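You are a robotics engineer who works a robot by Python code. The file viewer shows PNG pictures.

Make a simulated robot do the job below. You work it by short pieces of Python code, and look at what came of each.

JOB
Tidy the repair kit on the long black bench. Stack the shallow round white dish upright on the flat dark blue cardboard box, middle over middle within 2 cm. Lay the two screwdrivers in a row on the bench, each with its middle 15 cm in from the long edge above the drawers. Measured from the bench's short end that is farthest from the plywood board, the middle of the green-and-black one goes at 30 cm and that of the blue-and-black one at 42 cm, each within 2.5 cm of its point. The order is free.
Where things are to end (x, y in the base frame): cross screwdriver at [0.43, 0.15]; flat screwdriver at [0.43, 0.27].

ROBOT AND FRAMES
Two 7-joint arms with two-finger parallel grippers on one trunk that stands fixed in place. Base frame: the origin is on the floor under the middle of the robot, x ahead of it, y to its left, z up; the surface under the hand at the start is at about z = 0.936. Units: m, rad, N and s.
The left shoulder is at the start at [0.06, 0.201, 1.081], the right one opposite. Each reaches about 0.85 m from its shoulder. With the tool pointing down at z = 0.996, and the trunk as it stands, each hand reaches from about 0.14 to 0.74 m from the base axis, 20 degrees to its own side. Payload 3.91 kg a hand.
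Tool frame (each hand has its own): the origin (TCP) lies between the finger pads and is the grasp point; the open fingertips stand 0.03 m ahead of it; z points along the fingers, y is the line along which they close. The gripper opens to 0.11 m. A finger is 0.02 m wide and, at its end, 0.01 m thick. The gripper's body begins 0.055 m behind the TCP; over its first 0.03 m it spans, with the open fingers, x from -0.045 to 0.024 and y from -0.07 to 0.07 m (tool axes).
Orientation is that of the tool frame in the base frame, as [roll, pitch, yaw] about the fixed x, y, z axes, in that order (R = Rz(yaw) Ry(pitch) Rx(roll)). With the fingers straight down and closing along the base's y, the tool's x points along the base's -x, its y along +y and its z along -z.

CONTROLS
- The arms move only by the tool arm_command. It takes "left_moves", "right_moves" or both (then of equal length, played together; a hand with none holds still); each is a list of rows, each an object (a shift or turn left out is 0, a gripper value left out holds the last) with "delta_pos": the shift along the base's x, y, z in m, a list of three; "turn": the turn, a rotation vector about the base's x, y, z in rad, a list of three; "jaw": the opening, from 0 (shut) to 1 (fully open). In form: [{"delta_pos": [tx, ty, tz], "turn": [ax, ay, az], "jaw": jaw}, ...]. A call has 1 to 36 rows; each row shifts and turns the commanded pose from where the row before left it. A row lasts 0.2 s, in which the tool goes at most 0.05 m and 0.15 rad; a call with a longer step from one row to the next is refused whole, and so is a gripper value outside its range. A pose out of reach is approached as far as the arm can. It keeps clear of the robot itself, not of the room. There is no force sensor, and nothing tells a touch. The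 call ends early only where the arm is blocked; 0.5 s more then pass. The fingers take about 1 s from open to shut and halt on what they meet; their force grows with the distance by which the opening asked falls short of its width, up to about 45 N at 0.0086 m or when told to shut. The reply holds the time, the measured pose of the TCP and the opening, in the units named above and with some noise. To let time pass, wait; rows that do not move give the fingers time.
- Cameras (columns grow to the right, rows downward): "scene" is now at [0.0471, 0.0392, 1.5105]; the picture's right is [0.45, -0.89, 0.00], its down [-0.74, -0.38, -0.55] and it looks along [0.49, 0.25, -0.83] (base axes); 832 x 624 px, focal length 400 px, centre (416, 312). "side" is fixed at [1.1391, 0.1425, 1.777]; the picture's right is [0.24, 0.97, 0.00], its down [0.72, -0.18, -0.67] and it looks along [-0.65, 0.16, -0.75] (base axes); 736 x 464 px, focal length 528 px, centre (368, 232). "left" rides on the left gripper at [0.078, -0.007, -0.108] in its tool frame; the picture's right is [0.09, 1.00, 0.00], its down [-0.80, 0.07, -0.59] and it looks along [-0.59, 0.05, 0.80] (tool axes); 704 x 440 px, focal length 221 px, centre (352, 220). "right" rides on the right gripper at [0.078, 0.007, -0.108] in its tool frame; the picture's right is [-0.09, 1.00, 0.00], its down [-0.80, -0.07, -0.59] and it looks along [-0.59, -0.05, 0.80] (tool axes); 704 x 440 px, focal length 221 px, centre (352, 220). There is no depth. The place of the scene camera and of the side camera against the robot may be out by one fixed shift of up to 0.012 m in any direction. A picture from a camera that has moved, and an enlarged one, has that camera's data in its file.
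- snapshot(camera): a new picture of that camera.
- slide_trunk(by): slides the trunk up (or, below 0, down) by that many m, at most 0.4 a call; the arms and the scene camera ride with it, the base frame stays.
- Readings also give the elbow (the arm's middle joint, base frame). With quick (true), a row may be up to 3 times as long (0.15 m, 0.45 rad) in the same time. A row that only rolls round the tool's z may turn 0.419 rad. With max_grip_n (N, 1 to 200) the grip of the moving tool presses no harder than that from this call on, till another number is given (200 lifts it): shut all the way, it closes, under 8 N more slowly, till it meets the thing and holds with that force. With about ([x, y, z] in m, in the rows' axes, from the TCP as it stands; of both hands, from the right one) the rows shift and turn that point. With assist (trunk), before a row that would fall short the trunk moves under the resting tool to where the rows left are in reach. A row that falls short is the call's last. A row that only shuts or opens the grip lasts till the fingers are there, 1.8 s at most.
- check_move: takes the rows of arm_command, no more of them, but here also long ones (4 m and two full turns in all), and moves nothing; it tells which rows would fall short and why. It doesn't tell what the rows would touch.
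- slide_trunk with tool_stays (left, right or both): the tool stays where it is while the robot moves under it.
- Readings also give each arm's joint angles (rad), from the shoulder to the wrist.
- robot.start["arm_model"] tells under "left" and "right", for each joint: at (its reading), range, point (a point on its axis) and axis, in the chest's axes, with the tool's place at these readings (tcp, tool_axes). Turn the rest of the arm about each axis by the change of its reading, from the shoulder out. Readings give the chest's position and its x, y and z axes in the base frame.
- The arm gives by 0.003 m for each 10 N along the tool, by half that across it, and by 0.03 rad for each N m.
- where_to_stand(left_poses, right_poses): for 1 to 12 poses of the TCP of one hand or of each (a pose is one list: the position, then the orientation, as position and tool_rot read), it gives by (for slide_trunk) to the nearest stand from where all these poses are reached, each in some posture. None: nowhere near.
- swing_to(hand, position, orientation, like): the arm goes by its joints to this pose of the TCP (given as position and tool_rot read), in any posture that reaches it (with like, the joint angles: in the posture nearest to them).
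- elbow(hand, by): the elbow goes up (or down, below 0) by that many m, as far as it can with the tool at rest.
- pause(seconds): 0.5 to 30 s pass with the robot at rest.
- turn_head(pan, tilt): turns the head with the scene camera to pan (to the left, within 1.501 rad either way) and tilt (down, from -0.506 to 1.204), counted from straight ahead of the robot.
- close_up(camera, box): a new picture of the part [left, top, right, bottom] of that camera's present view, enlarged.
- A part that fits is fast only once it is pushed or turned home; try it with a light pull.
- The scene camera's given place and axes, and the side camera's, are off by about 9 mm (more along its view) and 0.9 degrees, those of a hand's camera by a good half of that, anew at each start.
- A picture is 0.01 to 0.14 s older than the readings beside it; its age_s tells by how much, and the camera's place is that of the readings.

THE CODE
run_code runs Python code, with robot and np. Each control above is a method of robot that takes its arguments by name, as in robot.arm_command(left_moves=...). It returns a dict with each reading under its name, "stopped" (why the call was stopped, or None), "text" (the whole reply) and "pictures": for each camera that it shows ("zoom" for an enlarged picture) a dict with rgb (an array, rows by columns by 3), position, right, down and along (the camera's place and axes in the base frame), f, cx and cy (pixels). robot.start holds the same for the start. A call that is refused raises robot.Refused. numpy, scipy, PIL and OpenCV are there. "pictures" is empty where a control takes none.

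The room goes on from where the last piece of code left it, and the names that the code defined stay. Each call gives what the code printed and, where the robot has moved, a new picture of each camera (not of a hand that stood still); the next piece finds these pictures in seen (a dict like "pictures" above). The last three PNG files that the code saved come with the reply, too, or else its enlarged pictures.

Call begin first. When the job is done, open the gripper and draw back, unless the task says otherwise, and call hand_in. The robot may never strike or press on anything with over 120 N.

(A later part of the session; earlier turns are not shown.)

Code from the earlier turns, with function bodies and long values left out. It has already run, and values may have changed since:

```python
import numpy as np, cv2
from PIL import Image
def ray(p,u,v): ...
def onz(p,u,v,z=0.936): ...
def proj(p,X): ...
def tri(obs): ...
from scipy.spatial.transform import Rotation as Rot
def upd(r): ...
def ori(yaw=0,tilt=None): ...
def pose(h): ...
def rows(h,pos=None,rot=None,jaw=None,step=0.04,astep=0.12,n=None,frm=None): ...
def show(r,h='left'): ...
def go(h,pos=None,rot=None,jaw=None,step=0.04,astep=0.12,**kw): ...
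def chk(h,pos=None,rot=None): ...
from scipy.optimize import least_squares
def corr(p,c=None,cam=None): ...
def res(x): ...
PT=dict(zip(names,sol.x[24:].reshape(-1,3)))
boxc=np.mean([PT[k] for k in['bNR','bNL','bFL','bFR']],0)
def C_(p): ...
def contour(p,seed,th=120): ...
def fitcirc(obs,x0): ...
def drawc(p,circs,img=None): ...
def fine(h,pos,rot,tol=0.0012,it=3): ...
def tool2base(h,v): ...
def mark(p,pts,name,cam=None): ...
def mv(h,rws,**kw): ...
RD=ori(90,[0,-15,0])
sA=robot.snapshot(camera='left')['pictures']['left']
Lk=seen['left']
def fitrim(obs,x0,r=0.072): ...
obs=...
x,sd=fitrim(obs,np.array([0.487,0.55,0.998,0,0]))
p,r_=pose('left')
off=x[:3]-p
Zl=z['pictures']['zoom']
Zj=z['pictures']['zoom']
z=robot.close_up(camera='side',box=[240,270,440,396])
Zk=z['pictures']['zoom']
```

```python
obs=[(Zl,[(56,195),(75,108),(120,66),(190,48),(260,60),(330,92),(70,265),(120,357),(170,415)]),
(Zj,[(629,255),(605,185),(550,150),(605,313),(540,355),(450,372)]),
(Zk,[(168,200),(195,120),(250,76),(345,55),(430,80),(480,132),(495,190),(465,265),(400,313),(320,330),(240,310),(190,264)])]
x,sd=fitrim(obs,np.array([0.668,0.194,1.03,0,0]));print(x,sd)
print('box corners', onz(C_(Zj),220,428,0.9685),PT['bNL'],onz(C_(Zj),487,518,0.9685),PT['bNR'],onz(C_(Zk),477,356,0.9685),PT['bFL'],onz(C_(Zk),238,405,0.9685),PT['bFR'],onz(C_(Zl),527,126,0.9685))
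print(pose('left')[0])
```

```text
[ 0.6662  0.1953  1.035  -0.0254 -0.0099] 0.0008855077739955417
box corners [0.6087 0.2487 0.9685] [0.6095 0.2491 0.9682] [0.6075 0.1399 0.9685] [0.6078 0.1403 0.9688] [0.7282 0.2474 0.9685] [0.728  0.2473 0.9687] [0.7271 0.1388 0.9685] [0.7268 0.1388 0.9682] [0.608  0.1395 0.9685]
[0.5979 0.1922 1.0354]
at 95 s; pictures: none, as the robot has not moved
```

```python
RP=Rot.from_rotvec([-0.005,0.018,0])*RD
go('left',[0.5995,0.191,1.019],RP,step=0.005)
mv('left',[{}])
p,_=pose('left')
mv('left',[{'delta_pos':[0,0,(1.0128-p[2])/4]}]*4+[{},{}])
z=robot.close_up(camera='left',box=[130,50,450,250]);Zl=z['pictures']['zoom'];Zl['cam']='left'
z=robot.close_up(camera='scene',box=[410,125,570,245]);Zj=z['pictures']['zoom'];Zj['cam']='scene'
z=robot.close_up(camera='side',box=[240,270,440,396]);Zk=z['pictures']['zoom'];Zk['cam']='side'
```

```text
t 96.1 stop None left [0.5979 0.1905 1.0189] [-2.896 -0.001 -1.569] gap 0.0039 q [-0.175, 0.672, -0.089, 1.356, -0.387, 0.93, 1.843] elbow [0.2667, 0.2609, 1.3396]
t 97.2 stop None left [0.5998 0.1905 1.0207] [-2.896 -0.001 -1.569] gap 0.0039 q [-0.173, 0.674, -0.089, 1.351, -0.386, 0.934, 1.841] elbow [0.2685, 0.2603, 1.341]
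t 98.5 stop None left [0.5998 0.1911 1.0163] [-2.887  0.002 -1.568] gap 0.0039 q [-0.173, 0.679, -0.094, 1.36, -0.391, 0.913, 1.845] elbow [0.2714, 0.2534, 1.3355]
at 99 s; pictures: scene, left, side, 131_zoom.png, 132_zoom.png, 133_zoom.png
```

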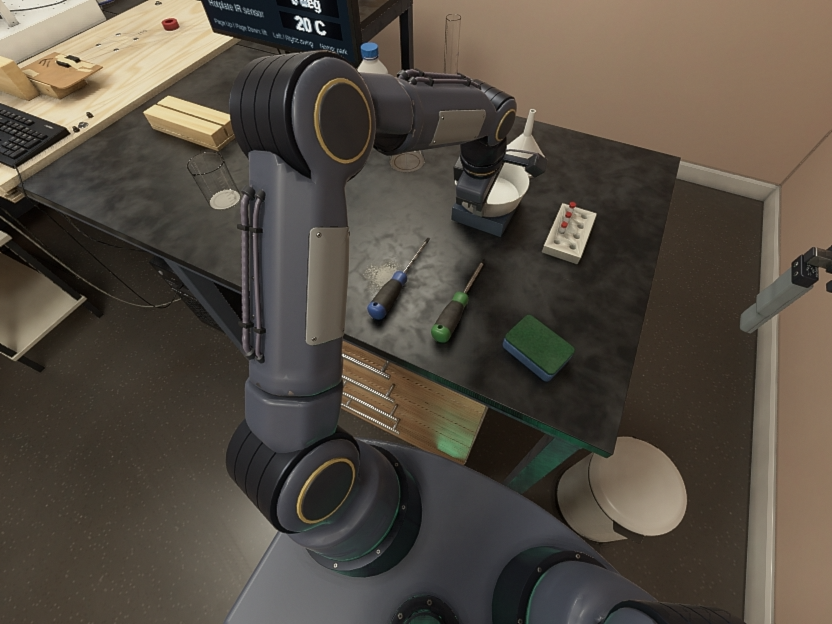

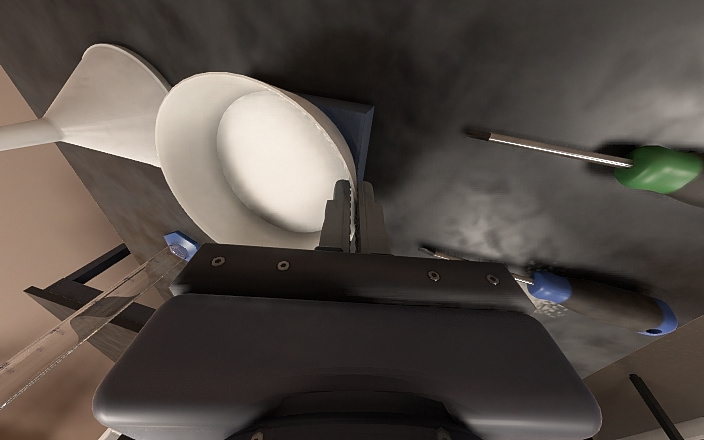

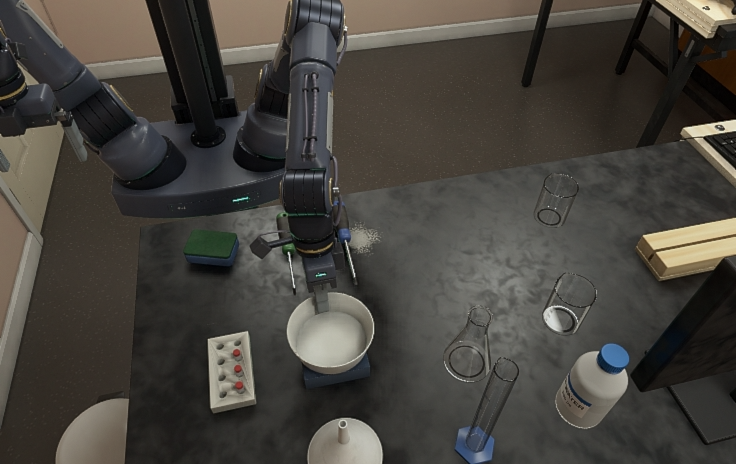

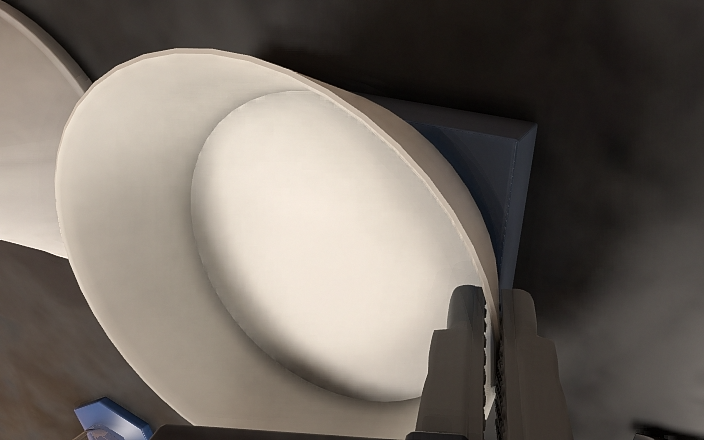

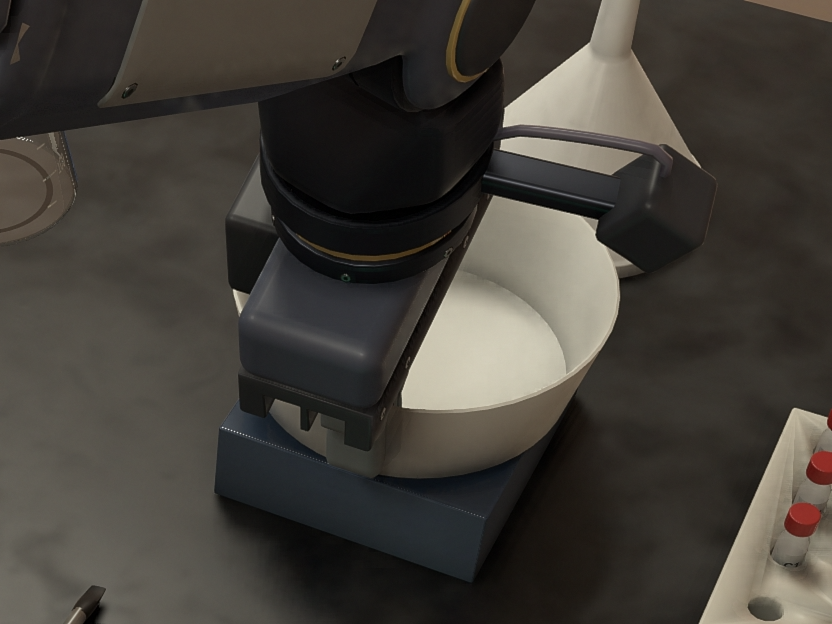

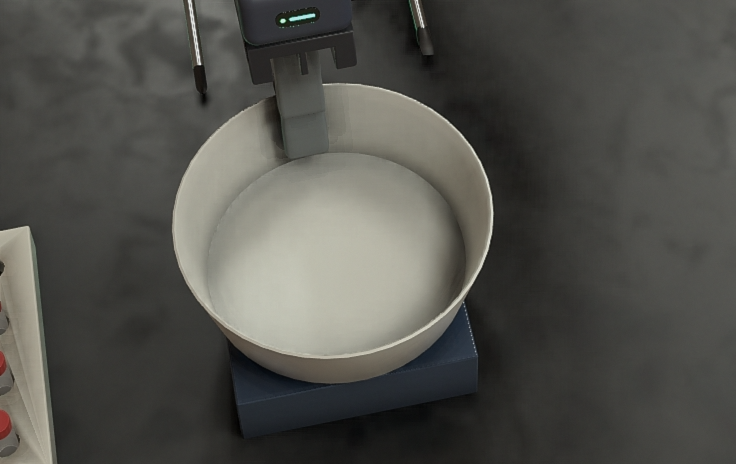

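```python
obs=[(Zl,[(55,195),(75,108),(120,66),(190,48),(260,60),(330,92),(70,265),(120,357),(170,415)]),
(Zj,[(620,298),(598,232),(545,209),(596,355),(535,393),(445,412)]),
(Zk,[(172,228),(198,150),(252,105),(345,83),(430,109),(479,160),(493,217),(463,293),(400,340),(320,357),(242,338),(192,291)])]
x,sd=fitrim(obs,np.array([0.668,0.194,1.01,0,0]));print(x,sd)
mv('left',[{'delta_pos':[0,0,-0.001]}]*2+[{},{}])
```

```text
[ 0.668   0.1948  1.0147 -0.0162 -0.0101] 0.001735777902348244
t 99.4 stop None left [0.5995 0.191  1.0159] [-2.883  0.002 -1.569] gap 0.0039 q [-0.175, 0.677, -0.096, 1.367, -0.394, 0.904, 1.848] elbow [0.2714, 0.2534, 1.3355]
at 99 s; pictures: scene, side
```

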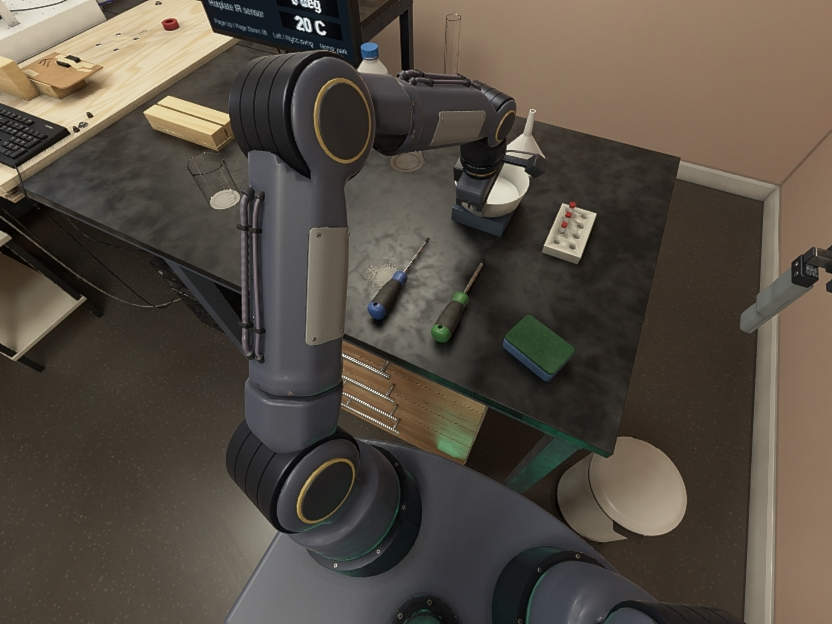

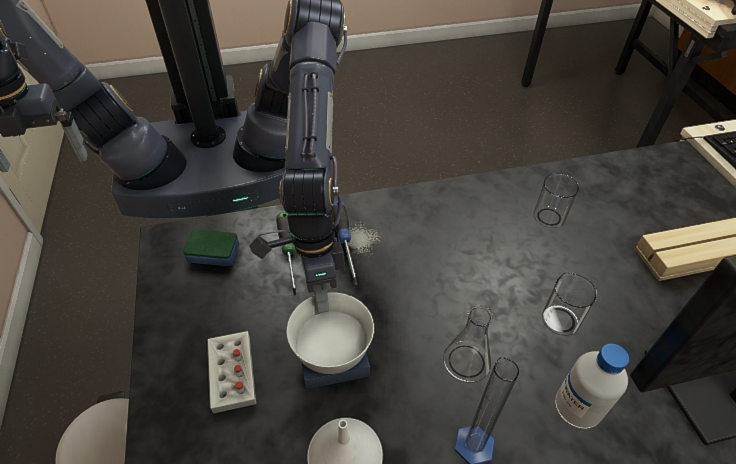

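```python
mv('left',[{'delta_pos':[0,0,0.0015]}]*2+[{}])
mv('left',[{'jaw':0.012/0.11},{},{'jaw':0.032/0.11},{},{}])
z=robot.close_up(camera='left',box=[130,50,450,250])
zd=pose('left')[1].apply([0,0,1])
mv('left',[{'delta_pos':(-zd*0.01).tolist()}]*5+[{'delta_pos':(-zd*0.025).tolist()}]*2)
z=robot.close_up(camera='side',box=[240,270,440,396]);Zk=z['pictures']['zoom'];Zk['cam']='side'
```

```text
t 100.1 stop None left [0.5997 0.191  1.0164] [-2.89  -0.001 -1.569] gap 0.0039 q [-0.173, 0.679, -0.094, 1.36, -0.389, 0.915, 1.843] elbow [0.2714, 0.2534, 1.3355]
t 102.3 stop None left [0.6012 0.1903 1.0137] [-2.901 -0.002 -1.569] gap 0.0317 q [-0.169, 0.684, -0.093, 1.354, -0.384, 0.922, 1.84] elbow [0.2737, 0.2559, 1.3418]
t 104.2 stop None left [0.5767 0.1931 1.1103] [-2.901 -0.002 -1.569] gap 0.0317 q [-0.241, 0.531, -0.087, 1.295, -0.363, 1.147, 1.82] elbow [0.2271, 0.2631, 1.3696]
at 104 s; pictures: scene, left, side, 139_zoom.png, 141_zoom.png
```

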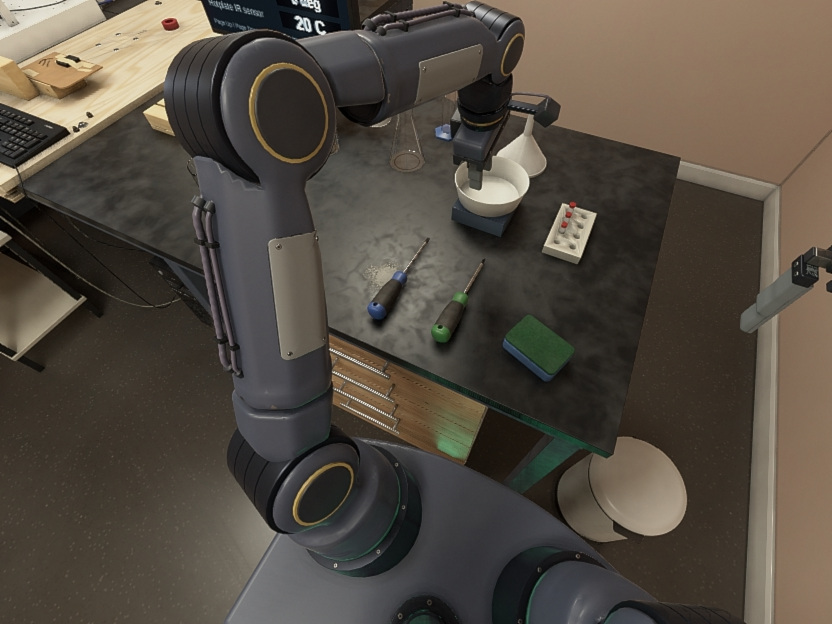

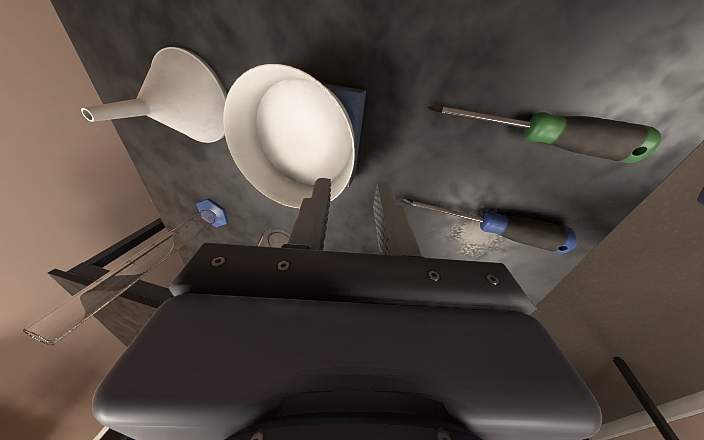

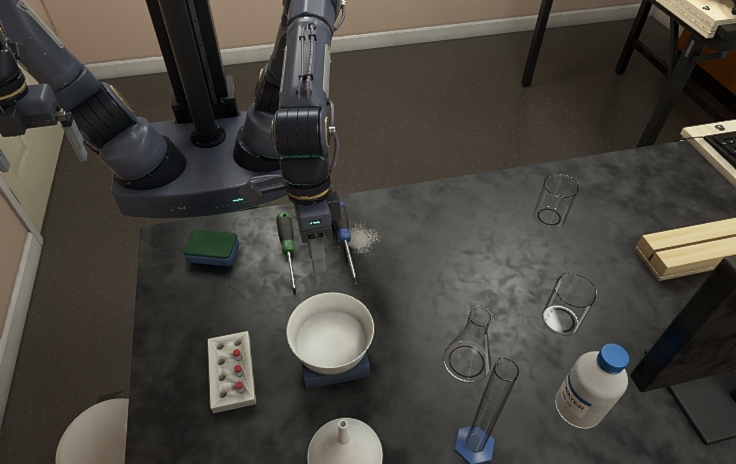

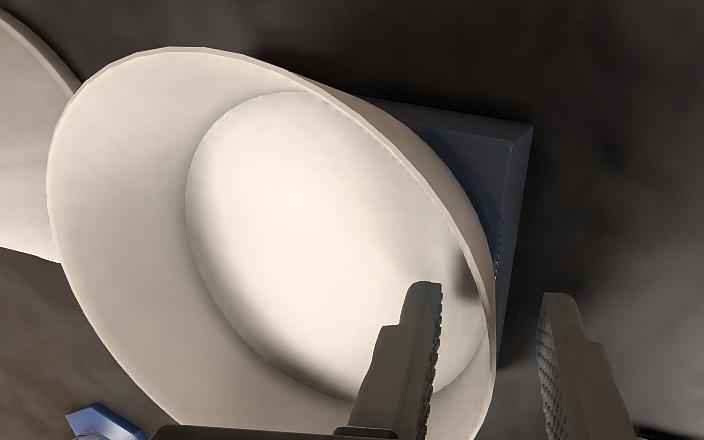

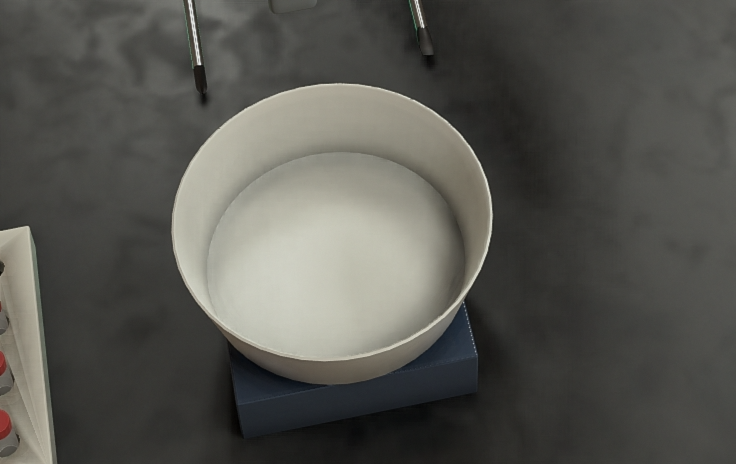

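```python
Lm=seen['left'];Lm['cam']='left'
go('left',[0.48,0.21,1.17],ori(45),jaw=1.0,step=0.03)
go('left',[0.44,0.21,1.19],ori(0),step=0.03)
mv('left',[{}])
z=robot.close_up(camera='left',box=[150,10,550,260]);Zn=z['pictures']['zoom'];Zn['cam']='left'
go('left',[0.33,0.42,1.26],ori(0),step=0.04)
upd(robot.pause(seconds=3))
z=robot.close_up(camera='scene',box=[330,140,610,350]);Zo=z['pictures']['zoom'];Zo['cam']='scene'
z=robot.close_up(camera='side',box=[160,180,510,400]);Zp=z['pictures']['zoom'];Zp['cam']='side'
```

```text
t 106.0 stop None left [0.4796 0.208  1.1719] [-3.137 -0.006 -2.357] gap 0.1101 q [-0.183, 0.356, 0.058, 1.33, -0.353, 1.539, 1.045] elbow [0.1743, 0.2901, 1.3855]
t 107.8 stop None left [0.4403 0.2096 1.1876] [ 3.14  -0.002 -3.138] gap 0.1101 q [-0.129, 0.244, 0.164, 1.426, -0.375, 1.58, 0.311] elbow [0.1401, 0.3057, 1.3929]
t 108.1 stop None left [0.4398 0.2098 1.188 ] [-3.14   0.    -3.136] gap 0.1101 q [-0.127, 0.241, 0.164, 1.428, -0.372, 1.578, 0.311] elbow [0.141, 0.3045, 1.3905]
t 110.0 stop None left [0.3291 0.4219 1.2613] [-3.133  0.001  3.139] gap 0.1101 q [0.175, -0.052, -0.094, 1.292, -0.342, 1.791, -0.367] elbow [0.0426, 0.3149, 1.3954]
at 113 s; pictures: scene, left, side, 146_zoom.png, 149_zoom.png, 150_zoom.png
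```

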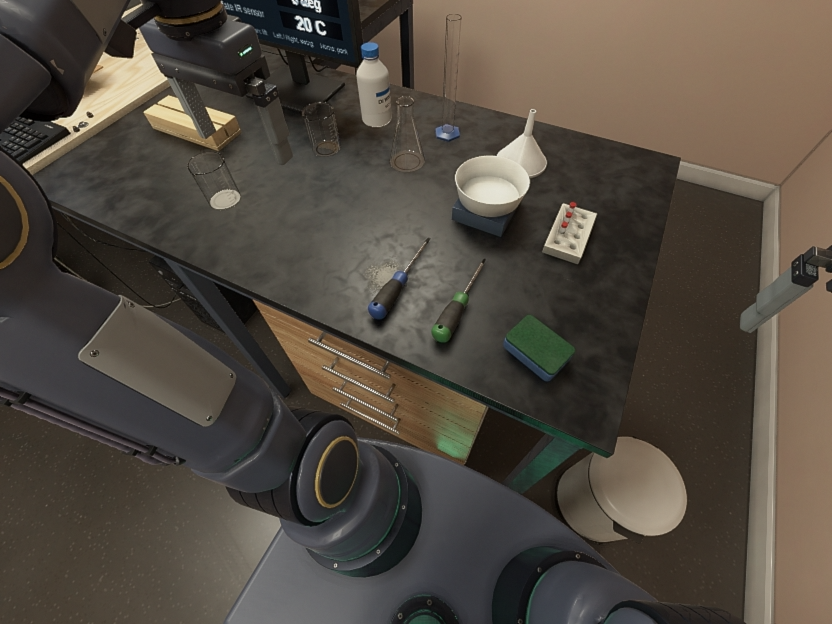

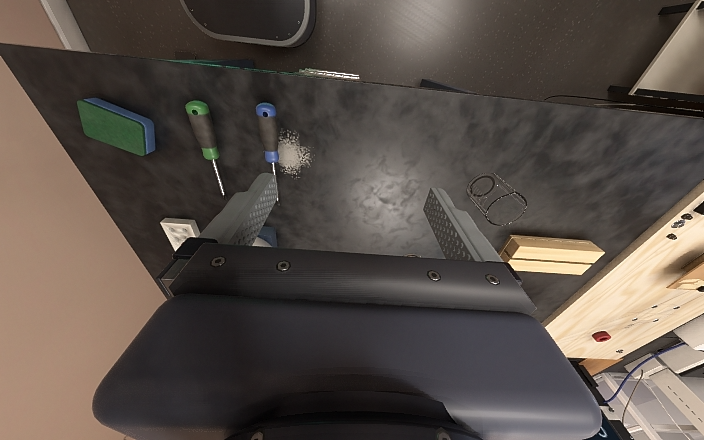

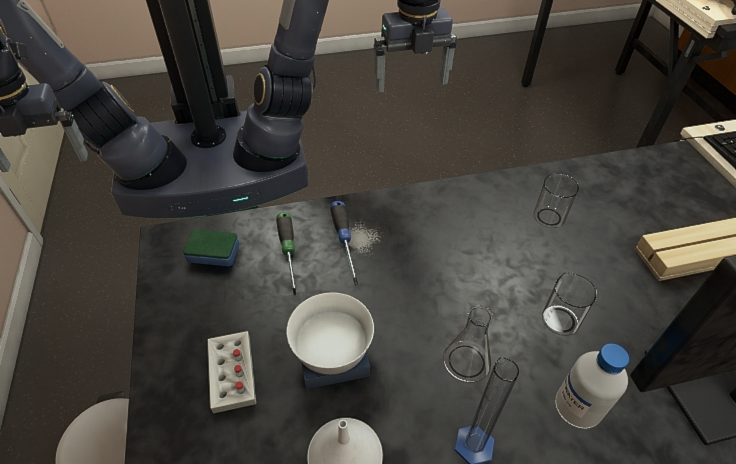

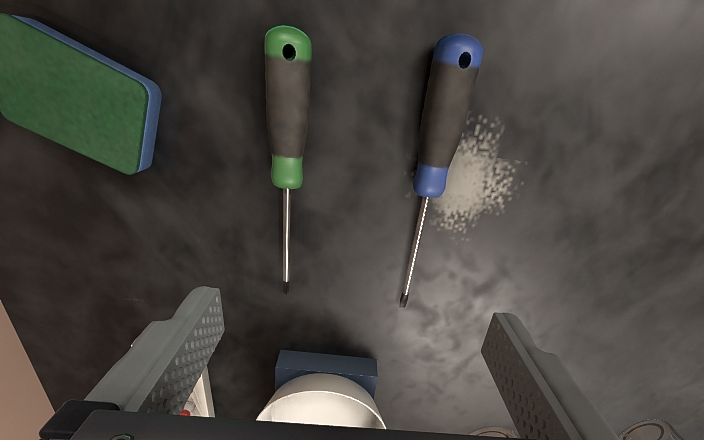

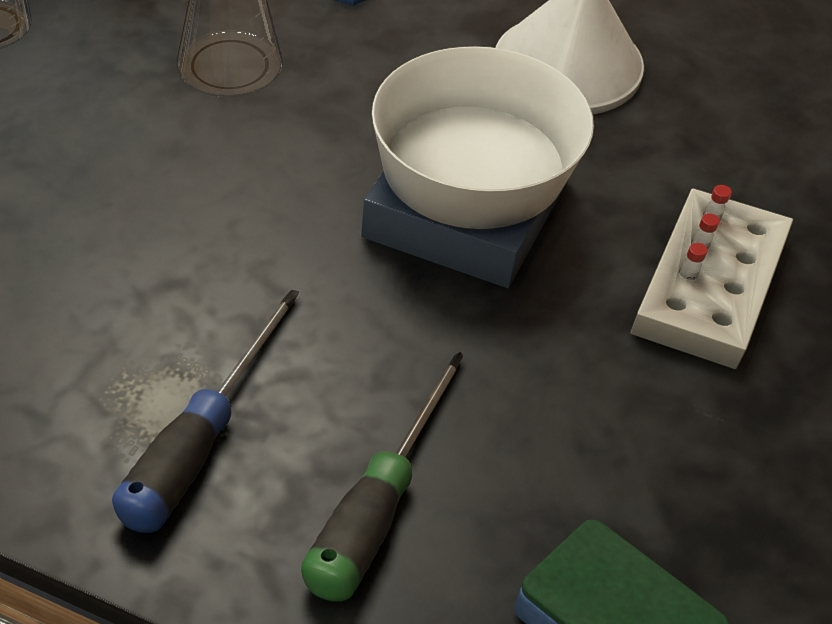

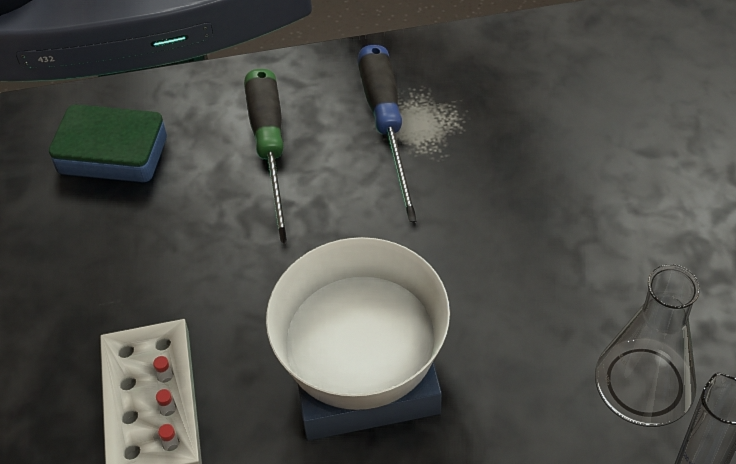

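```python
for n,b,t in [('green',(288,25),(286,294)),('blue',(460,33),(403,307))]:
    B=onz(C_(Zn),*b,0.952);Tt=onz(C_(Zn),*t,0.938);m=(B+Tt)/2
    print(n,m,'from edge',round(m[0]-PT['corner'][0],3),'from end',round(m[1]-PT['corner'][1],3))
obs=[(Zo,[(372,112),(400,67),(480,46),(560,72),(593,125),(565,172),(490,191),(410,168)]),
(Zp,[(267,318),(290,266),(362,237),(425,260),(450,312),(420,375),(355,397),(290,372)]),
(Lm,[(224,115),(240,77),(275,64),(320,84),(355,145),(240,170),(290,206)])]
x,sd=fitrim(obs,np.array([0.668,0.194,1.01,0,0]));print('dish',x,sd,'offset',x[:2]-boxc[:2])
print('box corners',onz(C_(Zo),365,200,0.9685),PT['bNL'],onz(C_(Zp),441,392,0.9685),PT['bFL'])
```

```text
green [0.4347 0.1508 0.945 ] from edge 0.153 from end 0.298
blue [0.4322 0.2693 0.945 ] from edge 0.15 from end 0.416
dish [ 0.6689  0.1944  1.0135 -0.0017  0.0002] 0.0006001684250466311 offset [0.0009 0.0005]
box corners [0.6085 0.2482 0.9685] [0.6095 0.2491 0.9682] [0.7272 0.2478 0.9685] [0.728  0.2473 0.9687]
at 113 s; pictures: none, as the robot has not moved
```

Request:
hand_in()

```text
Handed in.
```

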